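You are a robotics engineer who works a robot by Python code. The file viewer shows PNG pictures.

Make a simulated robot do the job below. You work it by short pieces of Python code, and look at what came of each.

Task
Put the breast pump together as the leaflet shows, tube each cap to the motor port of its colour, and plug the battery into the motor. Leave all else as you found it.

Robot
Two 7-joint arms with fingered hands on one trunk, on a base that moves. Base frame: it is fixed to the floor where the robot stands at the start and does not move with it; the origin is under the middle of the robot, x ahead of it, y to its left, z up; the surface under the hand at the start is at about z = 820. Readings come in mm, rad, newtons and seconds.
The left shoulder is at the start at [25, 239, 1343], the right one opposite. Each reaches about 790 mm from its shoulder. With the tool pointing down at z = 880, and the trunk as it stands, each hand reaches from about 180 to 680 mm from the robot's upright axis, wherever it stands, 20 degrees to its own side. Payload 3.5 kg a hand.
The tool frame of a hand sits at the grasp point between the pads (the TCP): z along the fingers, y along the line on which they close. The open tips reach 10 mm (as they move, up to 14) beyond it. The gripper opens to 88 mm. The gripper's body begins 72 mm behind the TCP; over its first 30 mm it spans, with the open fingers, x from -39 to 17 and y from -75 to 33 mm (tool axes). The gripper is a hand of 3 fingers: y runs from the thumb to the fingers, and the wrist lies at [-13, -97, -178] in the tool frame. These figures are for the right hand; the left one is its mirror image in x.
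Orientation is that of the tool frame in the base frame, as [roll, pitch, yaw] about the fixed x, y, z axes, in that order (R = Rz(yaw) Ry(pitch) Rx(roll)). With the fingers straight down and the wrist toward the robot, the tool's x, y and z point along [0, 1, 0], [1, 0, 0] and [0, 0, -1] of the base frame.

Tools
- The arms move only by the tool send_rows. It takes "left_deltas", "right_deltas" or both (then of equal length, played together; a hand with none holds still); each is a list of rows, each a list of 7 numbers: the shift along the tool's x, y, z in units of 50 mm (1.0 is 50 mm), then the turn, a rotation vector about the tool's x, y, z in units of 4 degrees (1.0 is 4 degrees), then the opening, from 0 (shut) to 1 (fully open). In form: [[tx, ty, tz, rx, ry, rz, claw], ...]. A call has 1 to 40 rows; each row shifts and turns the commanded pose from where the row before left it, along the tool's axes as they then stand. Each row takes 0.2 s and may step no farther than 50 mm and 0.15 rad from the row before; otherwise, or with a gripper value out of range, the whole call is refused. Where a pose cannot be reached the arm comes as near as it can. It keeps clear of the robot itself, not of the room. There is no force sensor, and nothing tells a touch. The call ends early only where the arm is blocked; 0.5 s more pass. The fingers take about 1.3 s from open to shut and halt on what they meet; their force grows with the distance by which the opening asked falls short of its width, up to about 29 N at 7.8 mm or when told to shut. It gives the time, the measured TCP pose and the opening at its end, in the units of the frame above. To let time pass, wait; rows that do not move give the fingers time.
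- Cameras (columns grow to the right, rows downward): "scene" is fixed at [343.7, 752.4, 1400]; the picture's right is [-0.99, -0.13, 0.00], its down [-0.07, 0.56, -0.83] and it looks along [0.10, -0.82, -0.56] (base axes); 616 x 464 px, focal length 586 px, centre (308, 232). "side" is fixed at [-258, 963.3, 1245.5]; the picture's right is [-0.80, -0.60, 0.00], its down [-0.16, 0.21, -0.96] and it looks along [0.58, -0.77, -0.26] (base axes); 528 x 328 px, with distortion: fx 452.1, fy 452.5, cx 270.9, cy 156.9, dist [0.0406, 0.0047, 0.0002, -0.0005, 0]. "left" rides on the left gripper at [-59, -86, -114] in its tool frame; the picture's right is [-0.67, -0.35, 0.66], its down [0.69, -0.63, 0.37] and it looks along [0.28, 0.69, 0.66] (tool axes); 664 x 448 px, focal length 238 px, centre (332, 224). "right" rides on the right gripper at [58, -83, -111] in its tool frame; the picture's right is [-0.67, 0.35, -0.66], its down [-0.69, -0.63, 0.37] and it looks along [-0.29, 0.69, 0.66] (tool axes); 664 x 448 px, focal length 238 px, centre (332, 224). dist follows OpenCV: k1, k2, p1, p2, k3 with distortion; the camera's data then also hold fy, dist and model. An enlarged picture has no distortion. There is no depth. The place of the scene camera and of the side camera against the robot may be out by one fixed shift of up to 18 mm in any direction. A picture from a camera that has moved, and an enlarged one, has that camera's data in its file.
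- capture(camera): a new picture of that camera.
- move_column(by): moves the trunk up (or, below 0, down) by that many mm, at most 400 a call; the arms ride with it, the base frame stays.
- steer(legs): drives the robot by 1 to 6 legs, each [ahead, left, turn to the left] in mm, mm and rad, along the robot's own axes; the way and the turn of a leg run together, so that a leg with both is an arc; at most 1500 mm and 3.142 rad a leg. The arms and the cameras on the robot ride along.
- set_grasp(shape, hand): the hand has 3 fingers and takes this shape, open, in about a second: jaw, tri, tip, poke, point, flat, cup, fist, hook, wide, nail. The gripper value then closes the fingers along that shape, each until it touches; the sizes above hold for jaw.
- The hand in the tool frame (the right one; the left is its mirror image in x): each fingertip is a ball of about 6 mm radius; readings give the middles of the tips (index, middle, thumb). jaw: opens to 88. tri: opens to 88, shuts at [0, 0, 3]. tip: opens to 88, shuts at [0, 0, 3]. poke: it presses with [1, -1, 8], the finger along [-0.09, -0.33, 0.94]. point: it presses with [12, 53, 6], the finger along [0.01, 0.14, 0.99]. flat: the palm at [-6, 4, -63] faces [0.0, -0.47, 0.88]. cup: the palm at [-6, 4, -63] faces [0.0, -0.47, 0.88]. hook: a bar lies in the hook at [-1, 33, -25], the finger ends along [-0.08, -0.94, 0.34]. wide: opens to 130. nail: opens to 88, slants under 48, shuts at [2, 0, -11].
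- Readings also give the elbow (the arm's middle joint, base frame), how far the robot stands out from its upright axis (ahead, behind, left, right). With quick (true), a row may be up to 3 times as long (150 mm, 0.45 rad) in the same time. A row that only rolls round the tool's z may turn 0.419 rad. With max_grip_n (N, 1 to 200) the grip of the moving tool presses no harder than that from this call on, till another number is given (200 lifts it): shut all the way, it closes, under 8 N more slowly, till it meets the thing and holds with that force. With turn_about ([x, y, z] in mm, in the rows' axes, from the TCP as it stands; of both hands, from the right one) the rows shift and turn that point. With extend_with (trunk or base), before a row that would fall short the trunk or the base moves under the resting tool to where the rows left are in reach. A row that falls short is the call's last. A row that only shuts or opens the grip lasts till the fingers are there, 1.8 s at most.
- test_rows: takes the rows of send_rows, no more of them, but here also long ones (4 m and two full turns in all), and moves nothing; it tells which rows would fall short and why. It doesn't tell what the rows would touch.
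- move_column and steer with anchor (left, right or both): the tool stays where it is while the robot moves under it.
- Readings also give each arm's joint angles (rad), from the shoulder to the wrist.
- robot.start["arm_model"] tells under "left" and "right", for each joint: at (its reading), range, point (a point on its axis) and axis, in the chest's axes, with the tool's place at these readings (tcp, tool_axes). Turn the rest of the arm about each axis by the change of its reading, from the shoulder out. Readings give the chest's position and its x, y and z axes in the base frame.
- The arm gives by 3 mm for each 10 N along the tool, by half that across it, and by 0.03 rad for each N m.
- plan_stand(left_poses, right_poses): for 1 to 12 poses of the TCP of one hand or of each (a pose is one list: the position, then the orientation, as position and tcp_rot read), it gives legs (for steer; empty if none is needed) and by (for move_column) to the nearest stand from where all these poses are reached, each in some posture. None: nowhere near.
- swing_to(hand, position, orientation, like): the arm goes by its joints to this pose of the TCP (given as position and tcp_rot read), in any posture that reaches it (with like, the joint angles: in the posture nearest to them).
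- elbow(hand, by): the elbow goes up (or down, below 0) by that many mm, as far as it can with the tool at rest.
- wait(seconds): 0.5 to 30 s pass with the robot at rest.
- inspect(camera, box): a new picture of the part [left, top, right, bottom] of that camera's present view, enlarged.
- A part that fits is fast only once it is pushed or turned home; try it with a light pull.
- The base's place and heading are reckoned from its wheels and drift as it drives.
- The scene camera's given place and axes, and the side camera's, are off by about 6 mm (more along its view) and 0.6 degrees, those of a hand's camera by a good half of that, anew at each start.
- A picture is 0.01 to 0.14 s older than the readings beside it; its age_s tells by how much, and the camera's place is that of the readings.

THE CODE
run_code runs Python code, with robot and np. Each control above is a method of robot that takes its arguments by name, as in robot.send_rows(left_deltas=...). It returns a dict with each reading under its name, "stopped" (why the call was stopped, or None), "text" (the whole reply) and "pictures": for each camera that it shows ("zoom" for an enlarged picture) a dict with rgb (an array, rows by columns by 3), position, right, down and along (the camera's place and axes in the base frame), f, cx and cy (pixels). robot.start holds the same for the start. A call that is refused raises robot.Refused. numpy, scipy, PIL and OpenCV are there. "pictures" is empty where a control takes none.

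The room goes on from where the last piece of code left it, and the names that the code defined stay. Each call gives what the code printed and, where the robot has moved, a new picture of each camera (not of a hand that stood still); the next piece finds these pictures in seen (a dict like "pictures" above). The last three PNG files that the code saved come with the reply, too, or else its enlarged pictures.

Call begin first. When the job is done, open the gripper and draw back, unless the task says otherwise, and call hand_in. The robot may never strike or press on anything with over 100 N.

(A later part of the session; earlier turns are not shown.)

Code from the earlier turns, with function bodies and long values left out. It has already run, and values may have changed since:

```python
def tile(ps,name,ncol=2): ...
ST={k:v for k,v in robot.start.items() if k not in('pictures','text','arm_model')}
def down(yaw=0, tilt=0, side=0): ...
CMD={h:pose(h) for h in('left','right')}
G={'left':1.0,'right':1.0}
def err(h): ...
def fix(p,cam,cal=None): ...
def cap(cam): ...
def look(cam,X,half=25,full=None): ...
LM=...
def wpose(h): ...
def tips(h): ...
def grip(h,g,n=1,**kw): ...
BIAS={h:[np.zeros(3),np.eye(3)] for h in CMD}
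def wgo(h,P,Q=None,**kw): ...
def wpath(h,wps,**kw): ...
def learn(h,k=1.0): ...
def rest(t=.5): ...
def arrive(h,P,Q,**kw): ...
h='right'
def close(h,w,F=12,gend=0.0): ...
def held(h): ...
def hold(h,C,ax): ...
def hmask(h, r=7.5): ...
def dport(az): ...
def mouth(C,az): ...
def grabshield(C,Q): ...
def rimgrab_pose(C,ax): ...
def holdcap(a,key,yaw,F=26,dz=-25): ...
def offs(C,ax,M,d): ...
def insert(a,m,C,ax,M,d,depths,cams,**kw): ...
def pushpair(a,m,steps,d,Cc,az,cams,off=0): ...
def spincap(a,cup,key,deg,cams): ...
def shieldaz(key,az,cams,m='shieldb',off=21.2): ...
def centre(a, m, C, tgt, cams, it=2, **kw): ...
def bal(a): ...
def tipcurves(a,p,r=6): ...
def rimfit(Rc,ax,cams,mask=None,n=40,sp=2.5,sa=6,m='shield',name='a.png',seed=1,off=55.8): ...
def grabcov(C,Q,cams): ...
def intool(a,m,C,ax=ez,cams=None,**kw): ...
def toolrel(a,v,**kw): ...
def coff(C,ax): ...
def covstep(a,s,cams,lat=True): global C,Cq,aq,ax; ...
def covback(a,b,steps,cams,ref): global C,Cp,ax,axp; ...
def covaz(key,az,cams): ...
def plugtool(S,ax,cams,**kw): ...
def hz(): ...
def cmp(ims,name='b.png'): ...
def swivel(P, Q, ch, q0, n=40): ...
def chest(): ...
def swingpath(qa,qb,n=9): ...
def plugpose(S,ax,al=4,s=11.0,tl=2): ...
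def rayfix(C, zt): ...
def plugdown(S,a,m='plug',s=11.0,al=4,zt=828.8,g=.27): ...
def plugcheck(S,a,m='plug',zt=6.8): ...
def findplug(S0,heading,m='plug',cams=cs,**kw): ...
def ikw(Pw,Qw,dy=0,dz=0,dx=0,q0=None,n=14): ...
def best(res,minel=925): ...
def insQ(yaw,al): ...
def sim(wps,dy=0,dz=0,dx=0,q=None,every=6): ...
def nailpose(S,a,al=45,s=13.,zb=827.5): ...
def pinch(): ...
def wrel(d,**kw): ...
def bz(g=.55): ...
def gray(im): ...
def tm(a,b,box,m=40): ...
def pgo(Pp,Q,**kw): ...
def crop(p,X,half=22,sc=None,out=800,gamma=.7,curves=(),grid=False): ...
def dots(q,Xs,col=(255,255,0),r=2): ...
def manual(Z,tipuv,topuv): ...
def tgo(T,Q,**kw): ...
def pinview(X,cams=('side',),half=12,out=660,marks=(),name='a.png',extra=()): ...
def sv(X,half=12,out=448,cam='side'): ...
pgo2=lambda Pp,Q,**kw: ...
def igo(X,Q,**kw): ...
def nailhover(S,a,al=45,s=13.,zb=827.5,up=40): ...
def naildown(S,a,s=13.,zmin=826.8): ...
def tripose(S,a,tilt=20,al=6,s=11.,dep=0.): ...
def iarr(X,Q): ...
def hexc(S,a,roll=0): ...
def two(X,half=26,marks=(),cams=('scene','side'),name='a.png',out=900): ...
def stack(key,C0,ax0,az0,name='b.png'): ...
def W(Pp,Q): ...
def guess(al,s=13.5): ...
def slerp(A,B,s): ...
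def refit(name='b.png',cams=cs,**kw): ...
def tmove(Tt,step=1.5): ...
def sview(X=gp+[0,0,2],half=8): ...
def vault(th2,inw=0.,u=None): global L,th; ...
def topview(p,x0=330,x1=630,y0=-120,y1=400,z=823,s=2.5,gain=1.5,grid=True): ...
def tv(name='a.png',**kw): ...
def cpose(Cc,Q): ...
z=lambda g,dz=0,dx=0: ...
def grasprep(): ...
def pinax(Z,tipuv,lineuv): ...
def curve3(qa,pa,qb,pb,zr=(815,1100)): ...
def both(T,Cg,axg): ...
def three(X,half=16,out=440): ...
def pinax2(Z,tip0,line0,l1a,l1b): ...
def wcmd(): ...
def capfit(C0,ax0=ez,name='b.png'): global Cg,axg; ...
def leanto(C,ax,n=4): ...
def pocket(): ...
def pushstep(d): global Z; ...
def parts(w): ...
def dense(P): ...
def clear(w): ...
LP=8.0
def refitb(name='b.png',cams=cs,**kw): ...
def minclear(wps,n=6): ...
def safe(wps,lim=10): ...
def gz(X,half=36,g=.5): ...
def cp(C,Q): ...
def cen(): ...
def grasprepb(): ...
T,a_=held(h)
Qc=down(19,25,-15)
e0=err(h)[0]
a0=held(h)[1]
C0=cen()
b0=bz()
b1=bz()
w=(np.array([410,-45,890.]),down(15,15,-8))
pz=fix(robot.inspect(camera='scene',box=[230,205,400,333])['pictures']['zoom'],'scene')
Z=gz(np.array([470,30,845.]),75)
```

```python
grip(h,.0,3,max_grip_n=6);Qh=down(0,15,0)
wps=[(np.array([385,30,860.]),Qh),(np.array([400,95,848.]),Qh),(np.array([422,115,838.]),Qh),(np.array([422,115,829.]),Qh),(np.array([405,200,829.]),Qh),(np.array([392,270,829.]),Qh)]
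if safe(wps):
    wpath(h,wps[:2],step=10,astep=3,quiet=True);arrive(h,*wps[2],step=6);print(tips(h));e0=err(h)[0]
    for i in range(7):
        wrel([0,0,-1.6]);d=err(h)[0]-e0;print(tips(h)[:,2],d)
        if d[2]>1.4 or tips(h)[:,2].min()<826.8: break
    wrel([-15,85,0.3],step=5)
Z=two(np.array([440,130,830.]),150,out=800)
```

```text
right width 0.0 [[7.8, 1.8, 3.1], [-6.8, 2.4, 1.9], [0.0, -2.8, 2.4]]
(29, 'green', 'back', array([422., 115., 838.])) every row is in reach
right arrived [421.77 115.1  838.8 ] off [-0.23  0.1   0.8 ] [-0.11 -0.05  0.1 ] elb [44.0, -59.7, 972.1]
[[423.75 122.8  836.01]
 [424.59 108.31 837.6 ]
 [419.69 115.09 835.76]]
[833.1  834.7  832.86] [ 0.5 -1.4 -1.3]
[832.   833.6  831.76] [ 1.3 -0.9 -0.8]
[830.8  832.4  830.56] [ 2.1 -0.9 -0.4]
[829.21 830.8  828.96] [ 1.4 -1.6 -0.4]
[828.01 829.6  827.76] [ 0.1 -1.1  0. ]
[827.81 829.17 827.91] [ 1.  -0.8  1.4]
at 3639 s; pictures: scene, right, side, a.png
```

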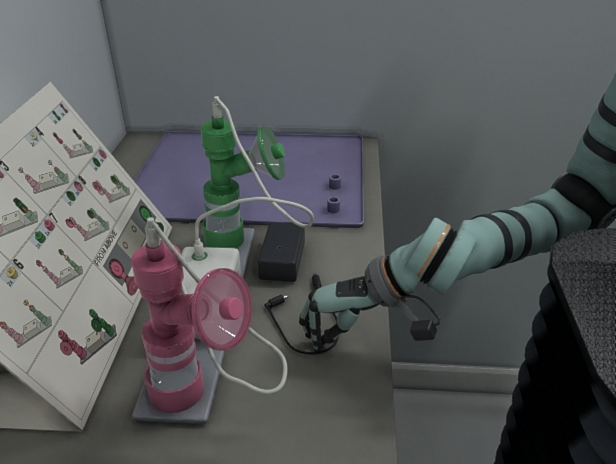

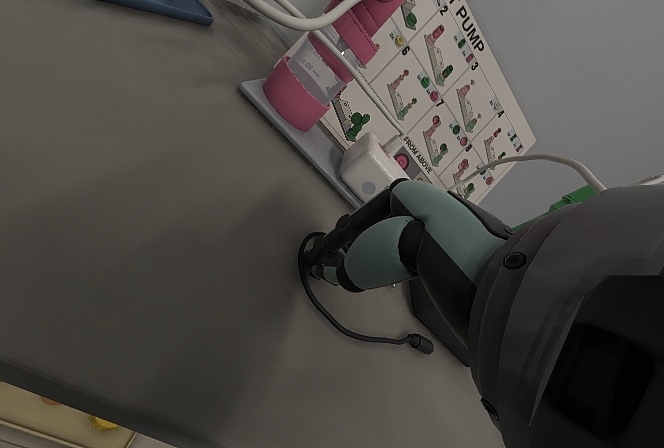

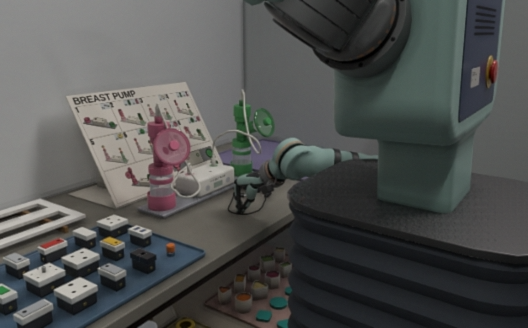

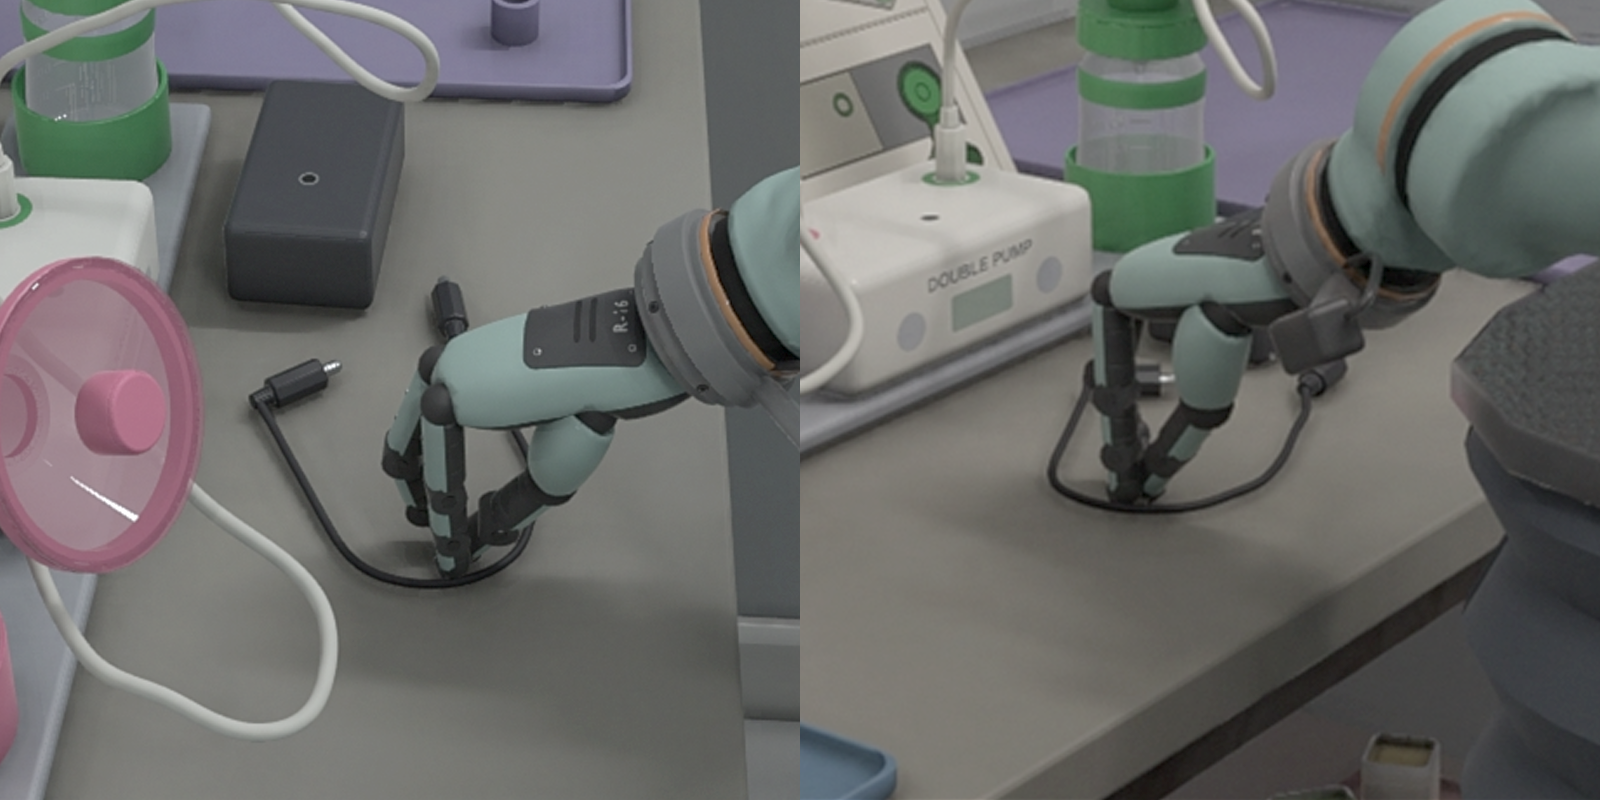

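```python
print(wpose(h)[0],tips(h),ST['right_width'],G,ST['right_elbow'],ST['chest position'])
s=cap('scene');sd=cap('side');r=cap('right')
tile([s,sd,r],'b.png',2)
tv('a.png',x0=290,x1=600,y0=-100,y1=400)
```

```text
[408.61 198.11 830.3 ] [[410.71 204.5  827.84]
 [413.29 190.5  828.69]
 [408.31 197.4  827.94]] 0.0 {'left': 0.76, 'right': 0.0} [52.0, -0.6, 958.0] [-33.5, 283.3, 1254.8]
at 3639 s; pictures: b.png, a.png
```

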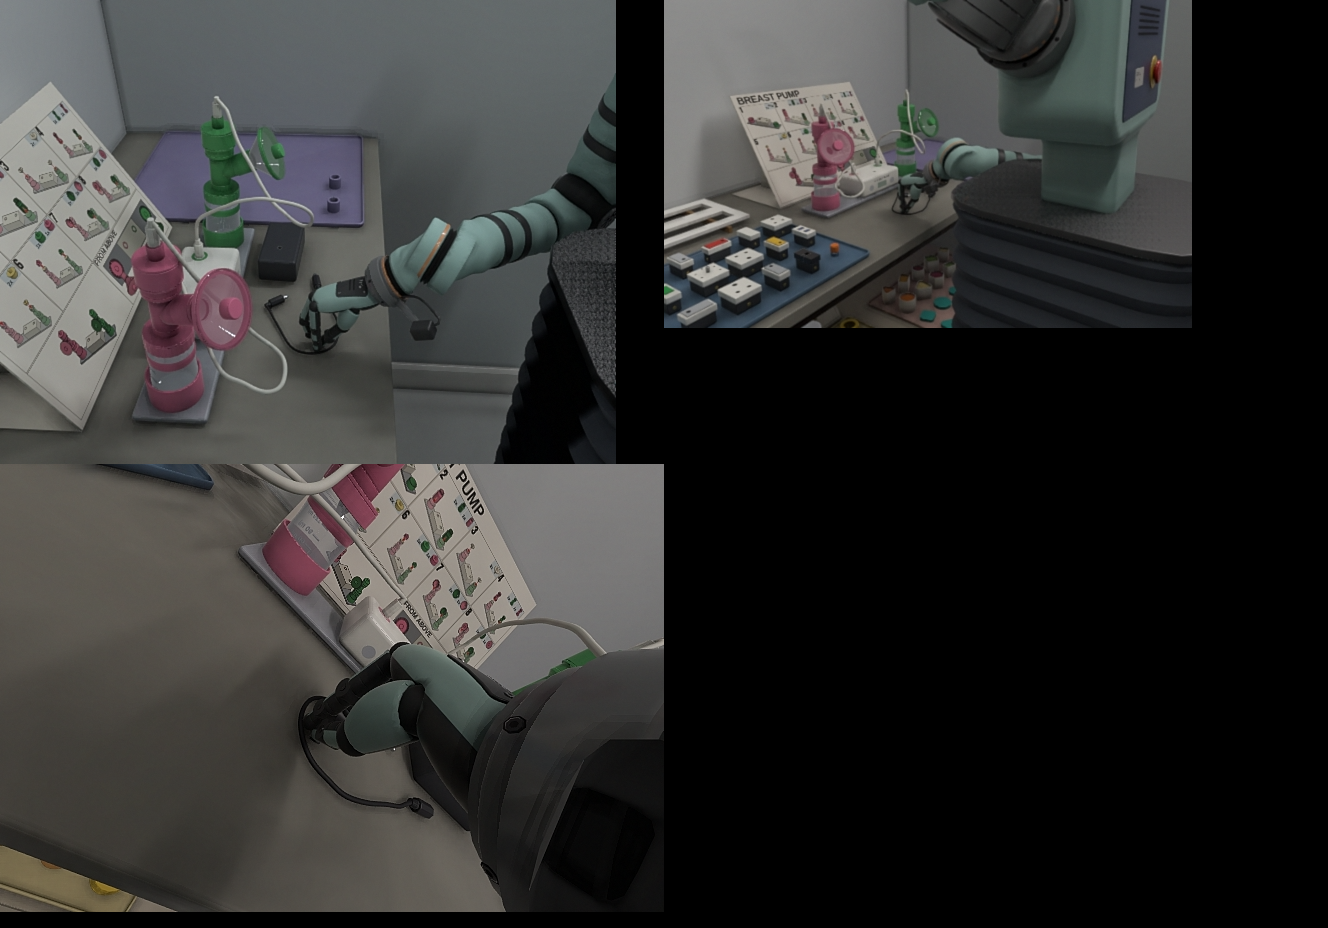

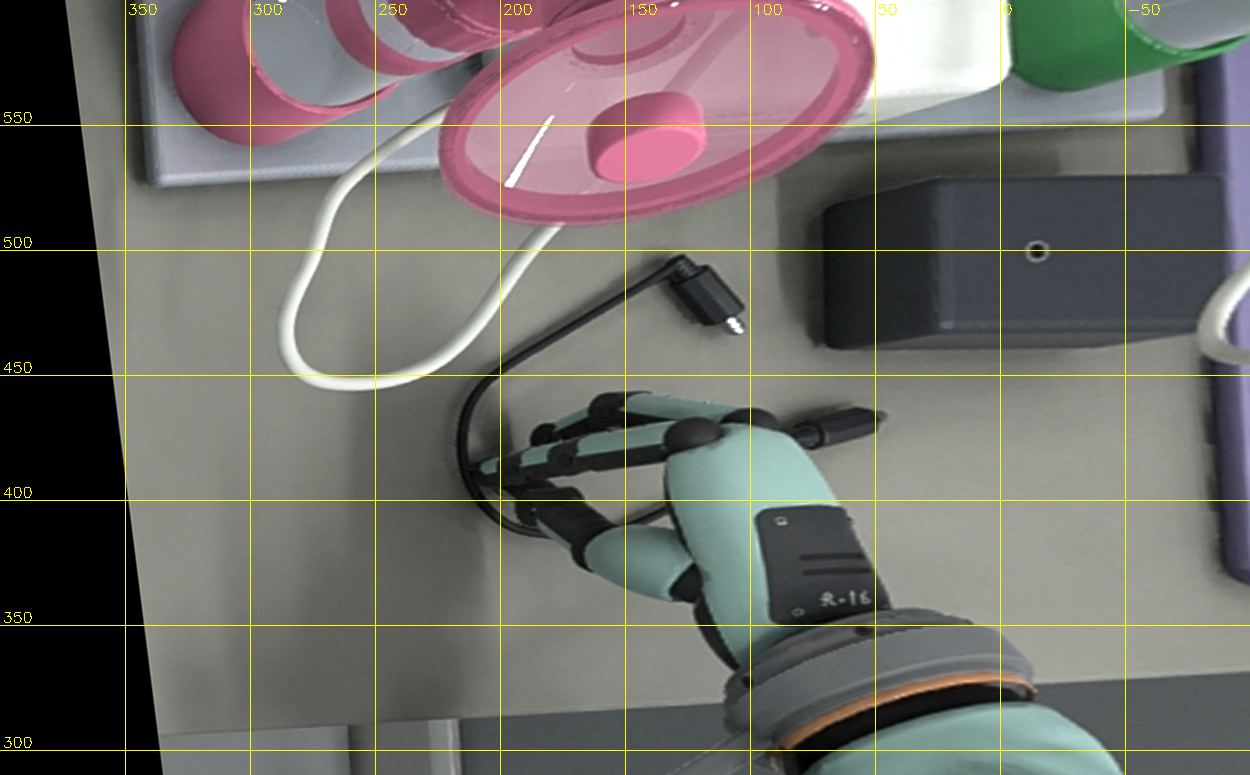

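```python
p,Q=wpose(h);print(p,CMD[h][0],BIAS[h][0])
Q=down(0,15,0)
wps=[(np.array([400,232,830.]),Q),(np.array([394,262,830.]),Q)]
print(safe(wps))
```

```text
[408.61 198.11 830.3 ] [404.77 207.31 832.81] [ 2.51 -6.77 -3.71]
(44, 'pink', 'kn', array([394., 262., 830.])) every row is in reach
True
at 3639 s; pictures: scene, side
```

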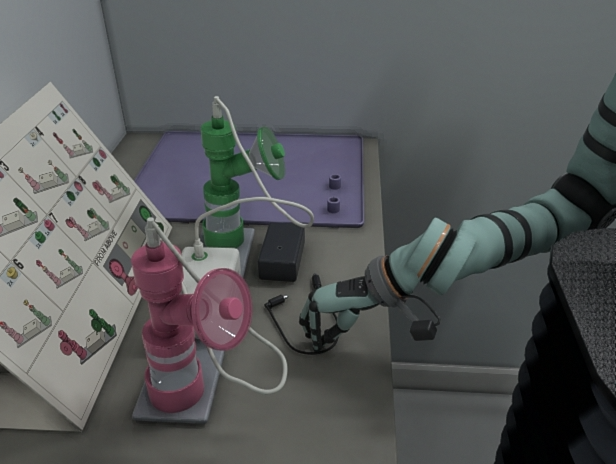

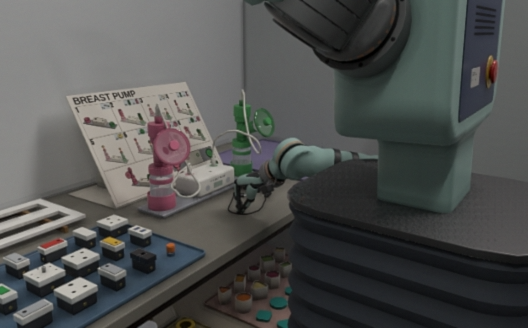

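```python
wpath(h,wps,step=6,astep=2,quiet=True);rest();print(wpose(h)[0],tips(h))
tv('a.png',x0=290,x1=600,y0=-100,y1=400)
```

```text
[395.73 261.31 830.  ] [[397.83 267.71 827.54]
 [400.43 253.72 828.39]
 [395.44 260.6  827.64]]
at 3642 s; pictures: scene, right, side, a.png
```

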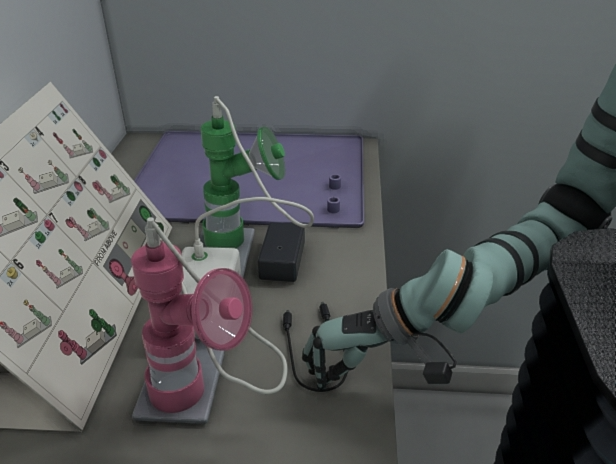

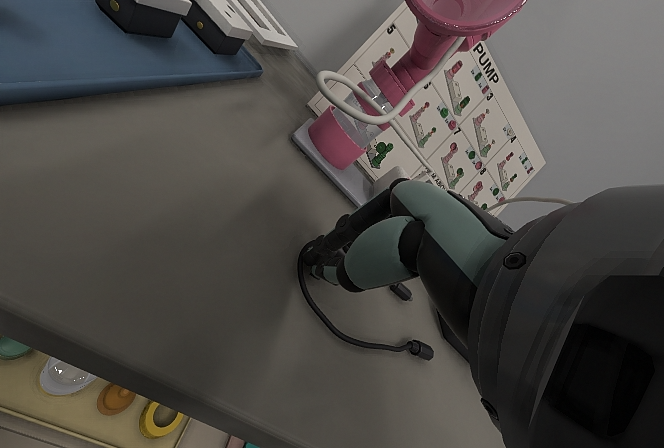

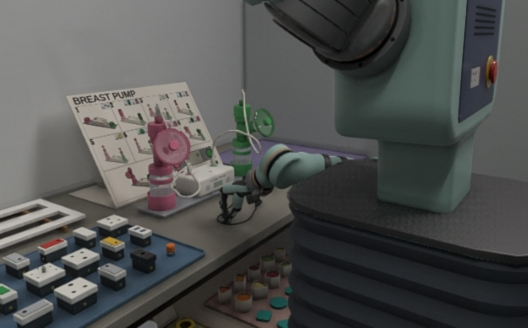

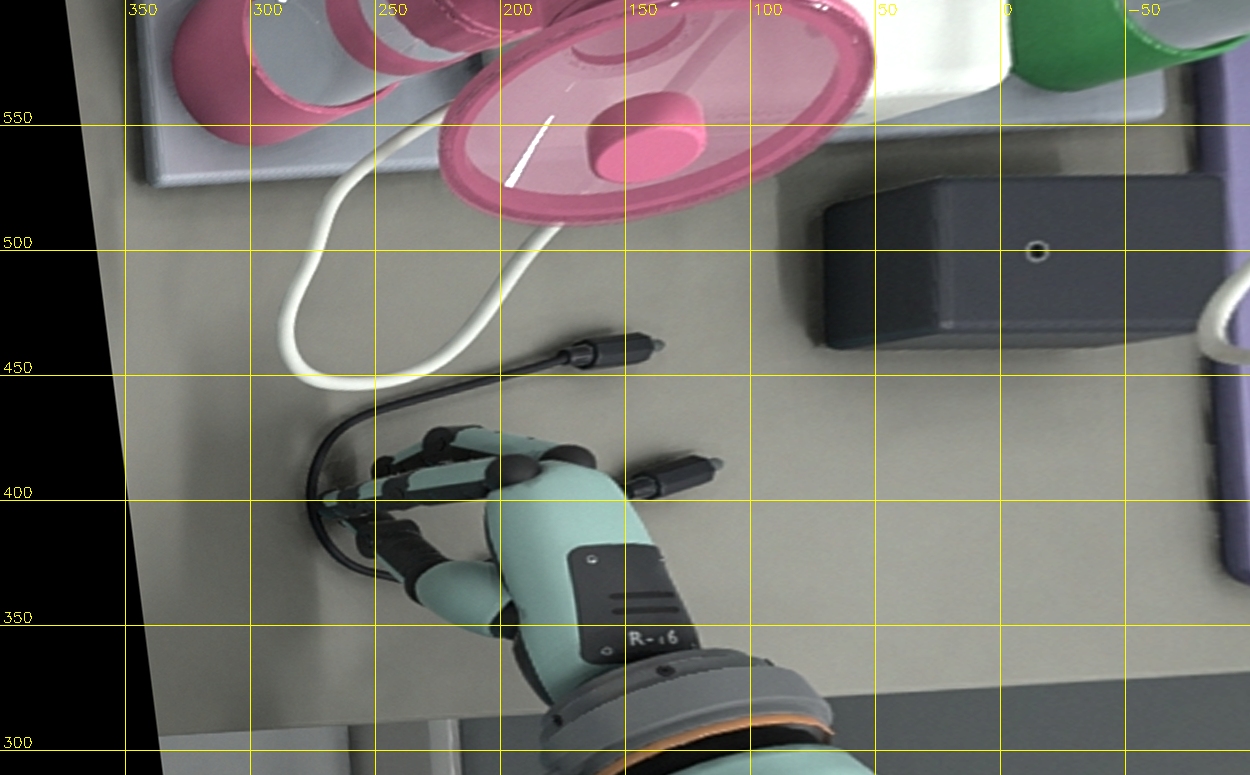

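```python
wps=[(np.array([394,256,835.]),Q),(np.array([388,245,875.]),Q)]
if safe(wps): wpath(h,wps,step=8,astep=2,quiet=True);rest()
print(wpose(h)[0])
tv('a.png',x0=290,x1=600,y0=-100,y1=400)
S1,a1=findplug([414,118,826.4],16,m='bplug',fixz=True,name='b.png')
```

```text
(44, 'pink', 'kn', array([395., 260., 831.])) every row is in reach
[387.73 245.82 874.4 ]
bplug score 70/222 C [414.13 117.28 826.4 ] ax [ 11.53 -75.04   9.4 ]
at 3645 s; pictures: scene, right, side, a.png, b.png
```

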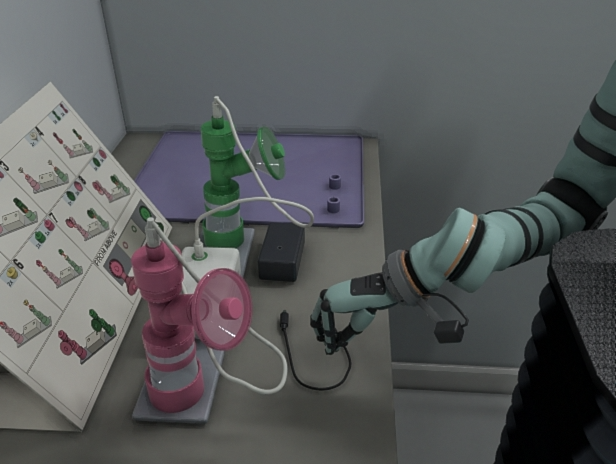

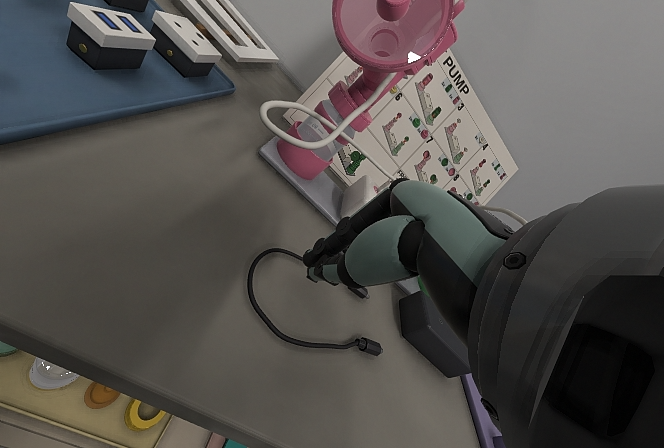

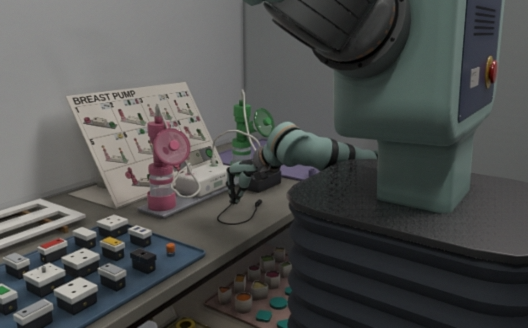

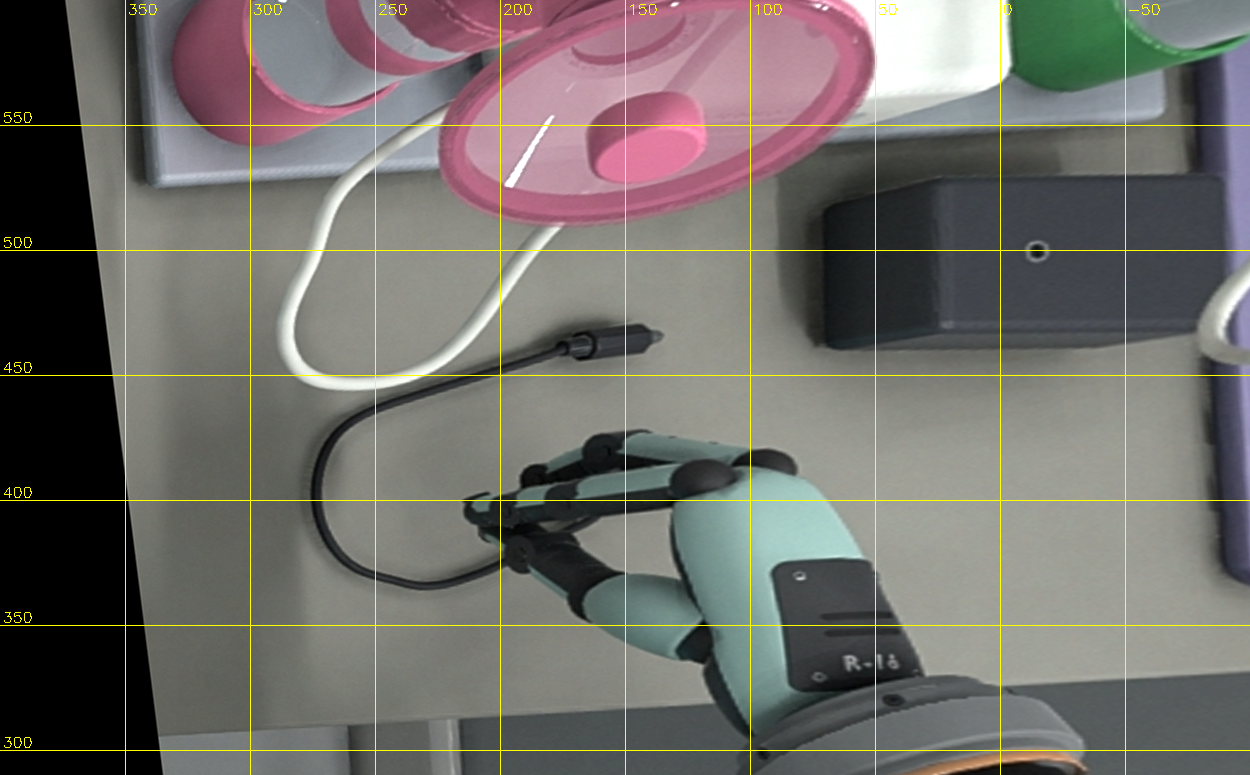

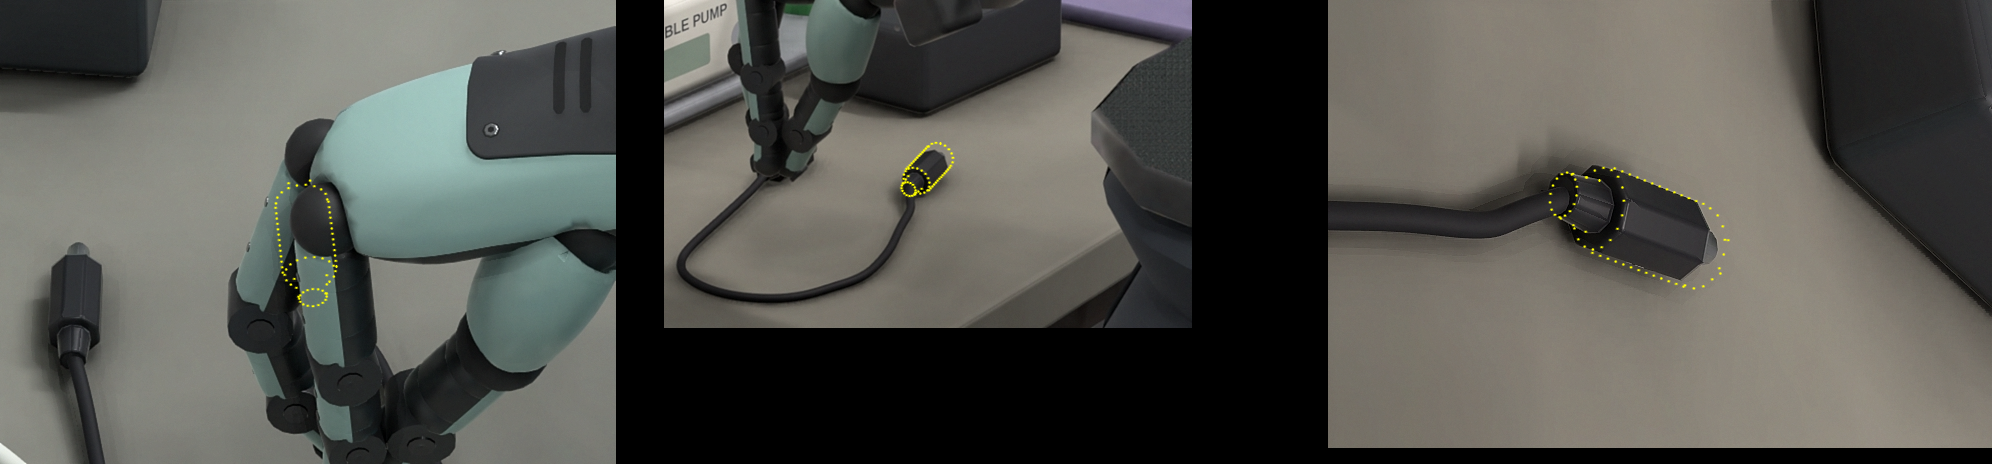

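```python
S1=np.array([414,119,826.4]);a1=np.array([np.sin(np.radians(14)),-np.cos(np.radians(14)),0])
Pg,Qg=plugpose(S1,a1,6,11);print(Pg)
print(clear((Pg,Qg)),'|',clear((Pg+[0,0,30],Qg)))
wps=[(Pg+[-10,30,42],Qg),(Pg+[0,0,32],Qg)]
print(safe(wps+[(Pg,Qg)]))
```

```text
[410.87 129.88 829.37]
green 34 back2 | pink 147 kn | cover 139 back2 | green 21 back | pink 144 kn | cover 130 kn2
(20, 'green', 'back', array([411., 130., 861.])) every row is in reach
True
at 3647 s; pictures: scene, side
```

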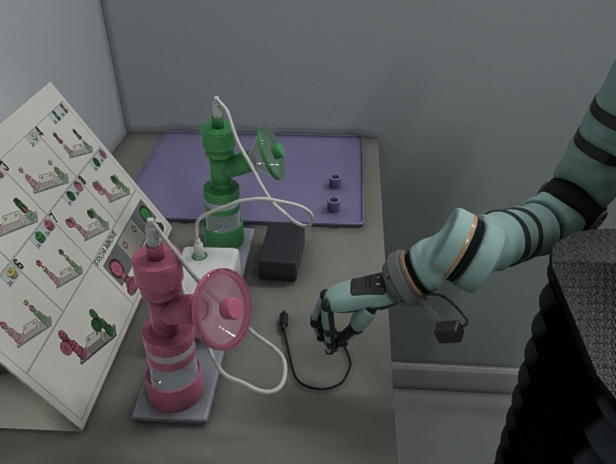

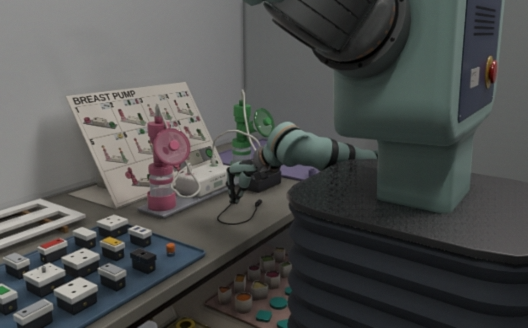

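```python
wps=[(Pg+[-12,30,36],Qg),(Pg+[0,0,26],Qg)]
wpath(h,wps,g=.35,step=12,astep=3,quiet=True);rest();learn(h)
S1,a1=findplug(S1,14,m='bplug',fixz=True,name='b.png',mask=hmask(h))
```

```text
bplug score 91/224 C [411.95 123.54 826.4 ] ax [ 17.55 -72.16   3.11]
at 3653 s; pictures: scene, right, side, b.png
```

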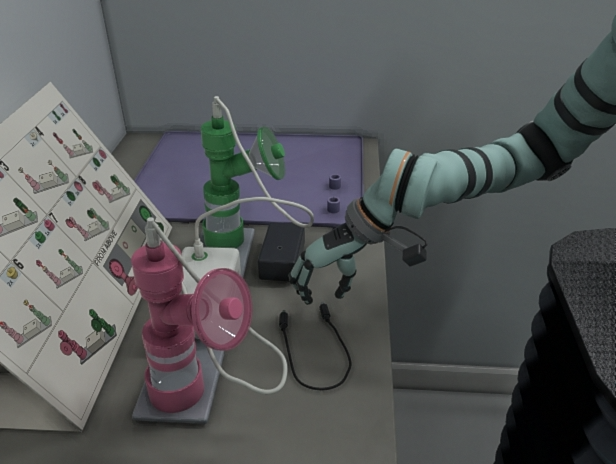

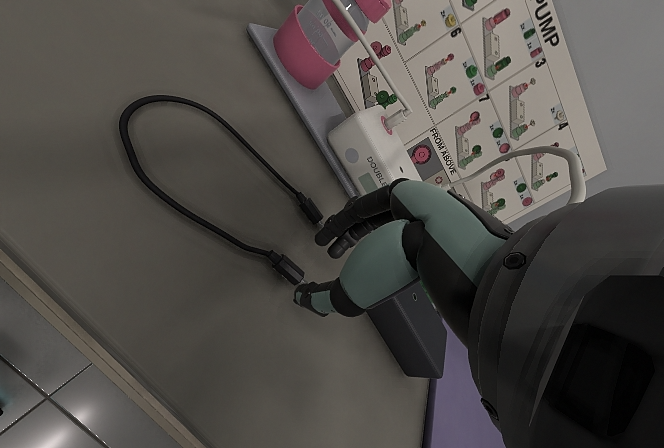

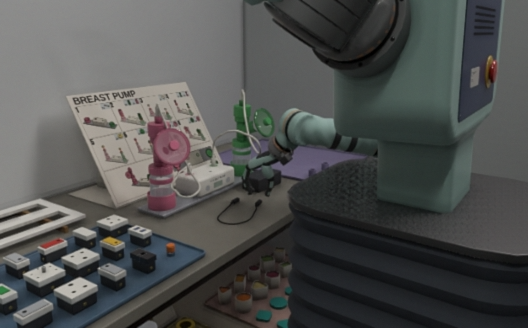

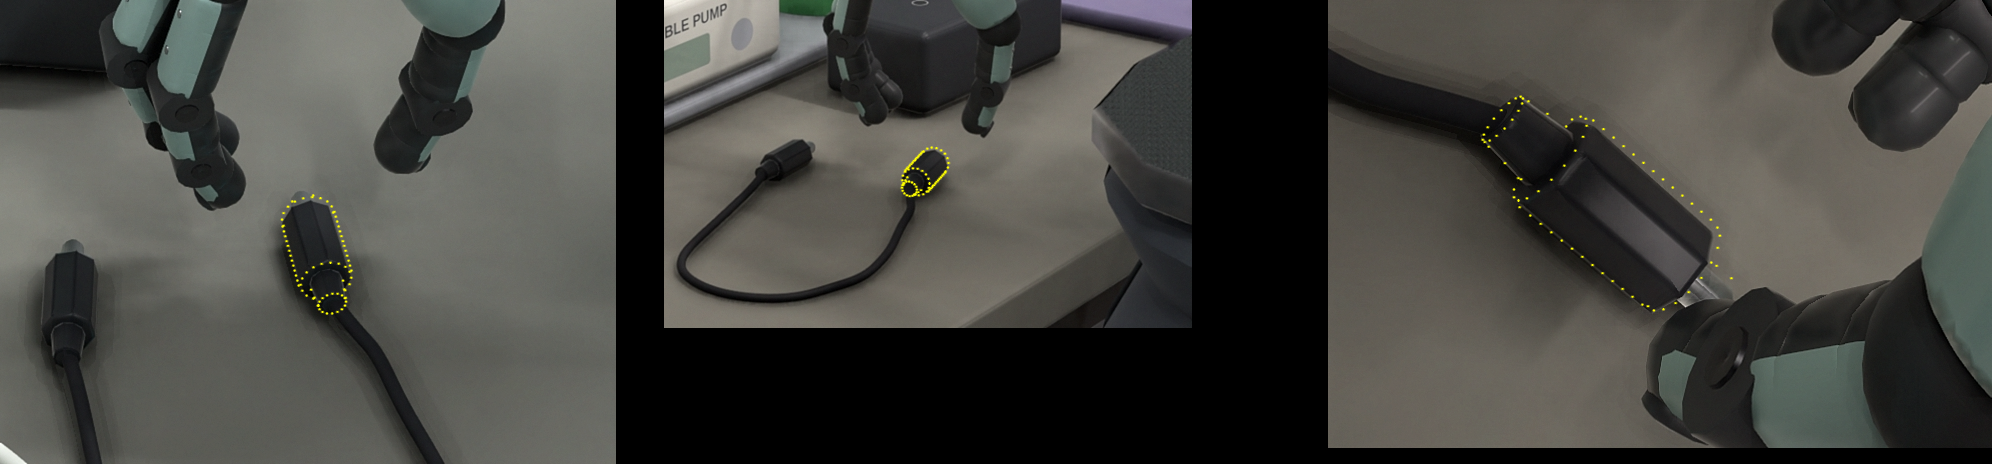

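```python
a1=np.r_[a1[:2],0];a1/=np.linalg.norm(a1)
Qg,C2=plugdown(S1,a1,m='bplug',al=6,zt=829)
print(tips(h))
```

```text
right arrived [408.78 135.91 841.  ] off [ 0.63  1.7  -1.  ] [-0.16  0.09  0.1 ] elb [100.7, -87.3, 996.8]
bplug score 35/54 C [415.48 123.58 822.75] ax [ 17.58 -72.42   0.  ]
 hover: cam [-11.75   1.99  19.69] fixed [-11.11  -1.25  15.85] use [-10.72   0.74  17.77] want [-9.62 -0.18 16.7 ]
bplug score 33/51 C [413.87 122.76 822.97] ax [ 17.58 -72.42   0.  ]
 down: cam [-11.71  -1.21   9.61] at z 4 [-8.47 -5.01  4.  ] fixed [-10.75  -2.68   6.01] want [-10.98   0.27   3.78] lag [1.2  0.81 2.8 ]
[[425.9  147.17 828.18]
 [429.58 133.76 829.05]
 [394.14 129.72 827.26]]
at 3657 s; pictures: scene, right, side, b.png, c.png
```

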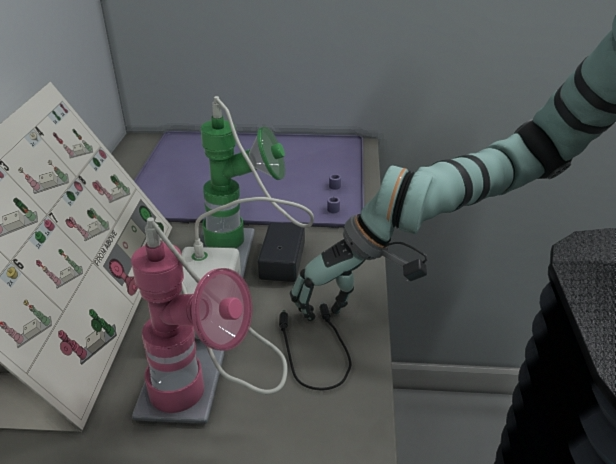

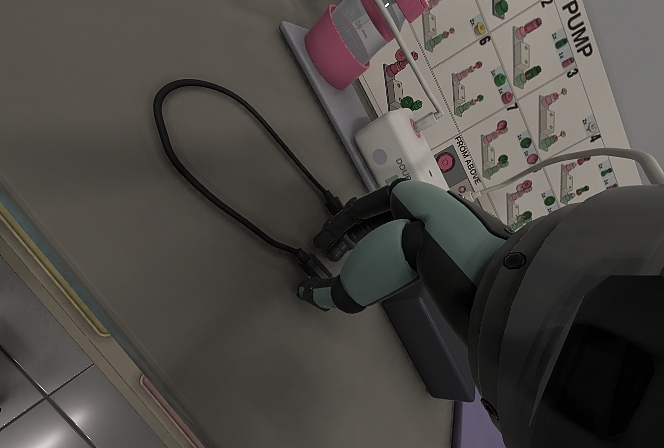

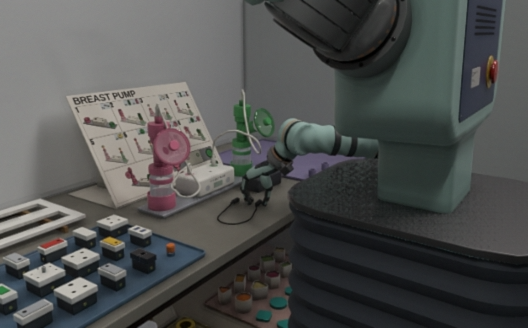

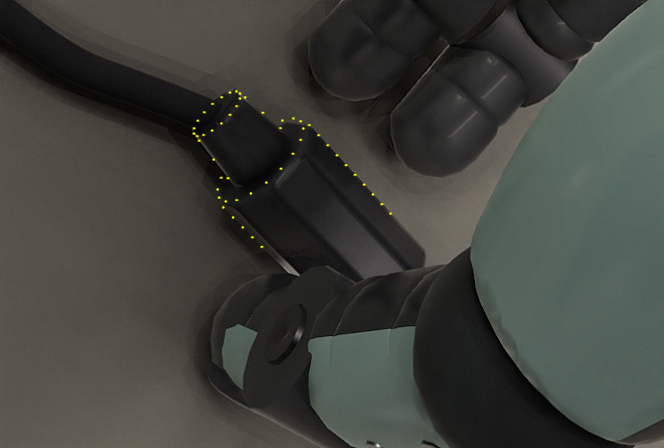

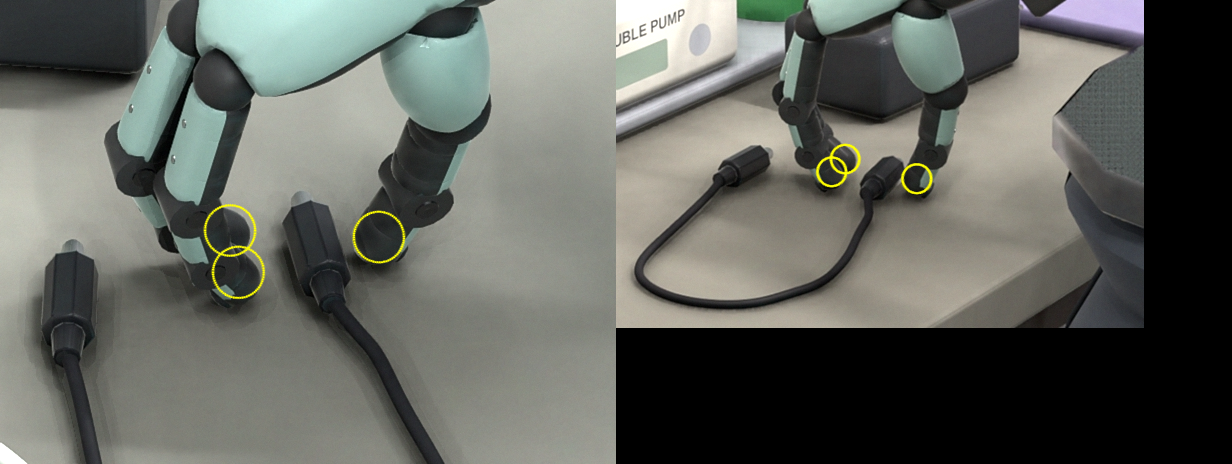

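```python
p,R=wpose(h)
wrel(R@np.array([0,-2.7,0])+[0,0,1.0]);print(tips(h),err(h)[0]-BIAS[h][0])
close(h,12,F=7)
hold(h,S1+LP*a1,a1)
wrel([0,0,8],step=3)
refitb();grasprepb()
```

```text
[[424.07 146.36 827.02]
 [427.79 132.97 827.75]
 [392.81 128.52 827.85]] [1.97 0.75 0.48]
right closed 15.9 [[7.3, 13.1, 3.0], [-7.6, 11.4, 2.2], [0.1, -8.5, 1.3]]
bplug score 65/134 C [414.16 124.52 831.33] ax [ 18.17 -71.79  -1.19]
tip [416.65 116.92 831.17] tilt 88.8 tool (array([-18.62,   2.68,   8.22]), array([-0.99,  0.  ,  0.12])) alpha [0.09 6.87] pinch above shoulder 14.4 off axis [-0.41 -1.5  -3.39]
centre in tool [0.24 2.65 5.95] tips from shoulder [18.16  3.65 10.73] tips beyond axis [-2.21 -4.66 -4.62]
at 3662 s; pictures: scene, right, side, b.png
```

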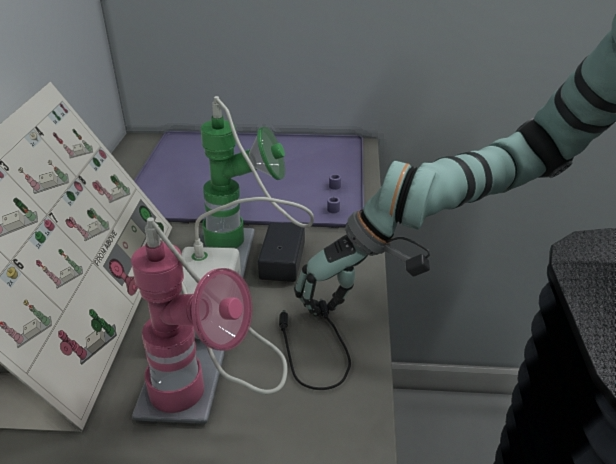

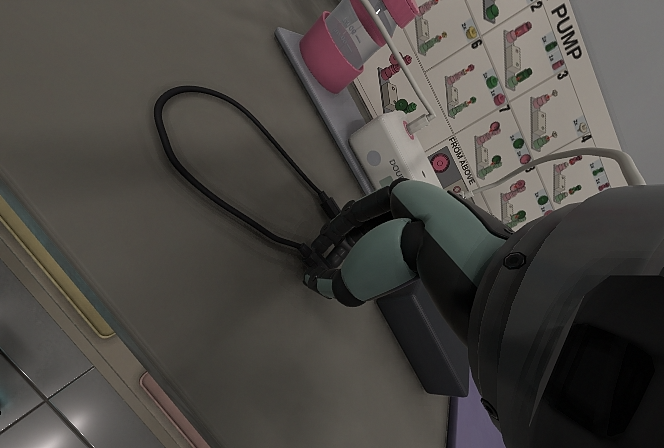

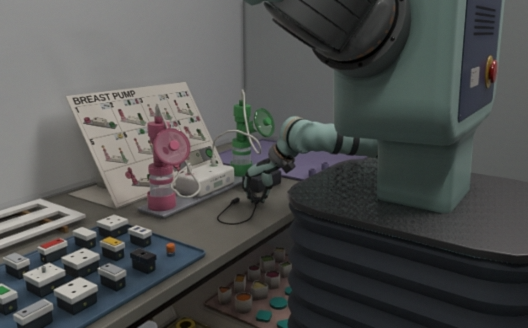

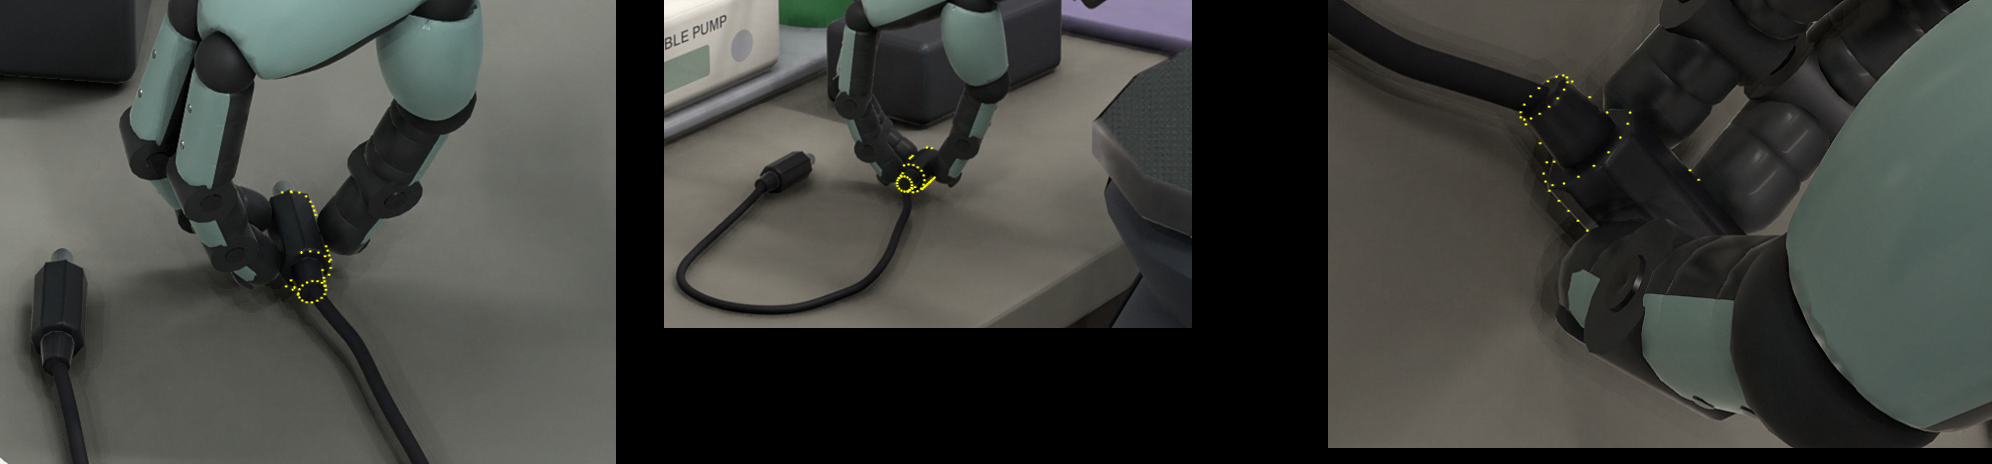

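```python
pz=look('scene',[490,20,860],55)
tile([topview(pz,x0=440,x1=540,y0=-60,y1=100,z=860.4,s=9,gain=2.6)],'a.png',1)
Z=gz(np.array([489.2,36.5,860.4]),half=20);tile([dots(q,[LM['bat']]) for q in Z],'b.png',2)
```

```text
at 3662 s; pictures: a.png, b.png
```

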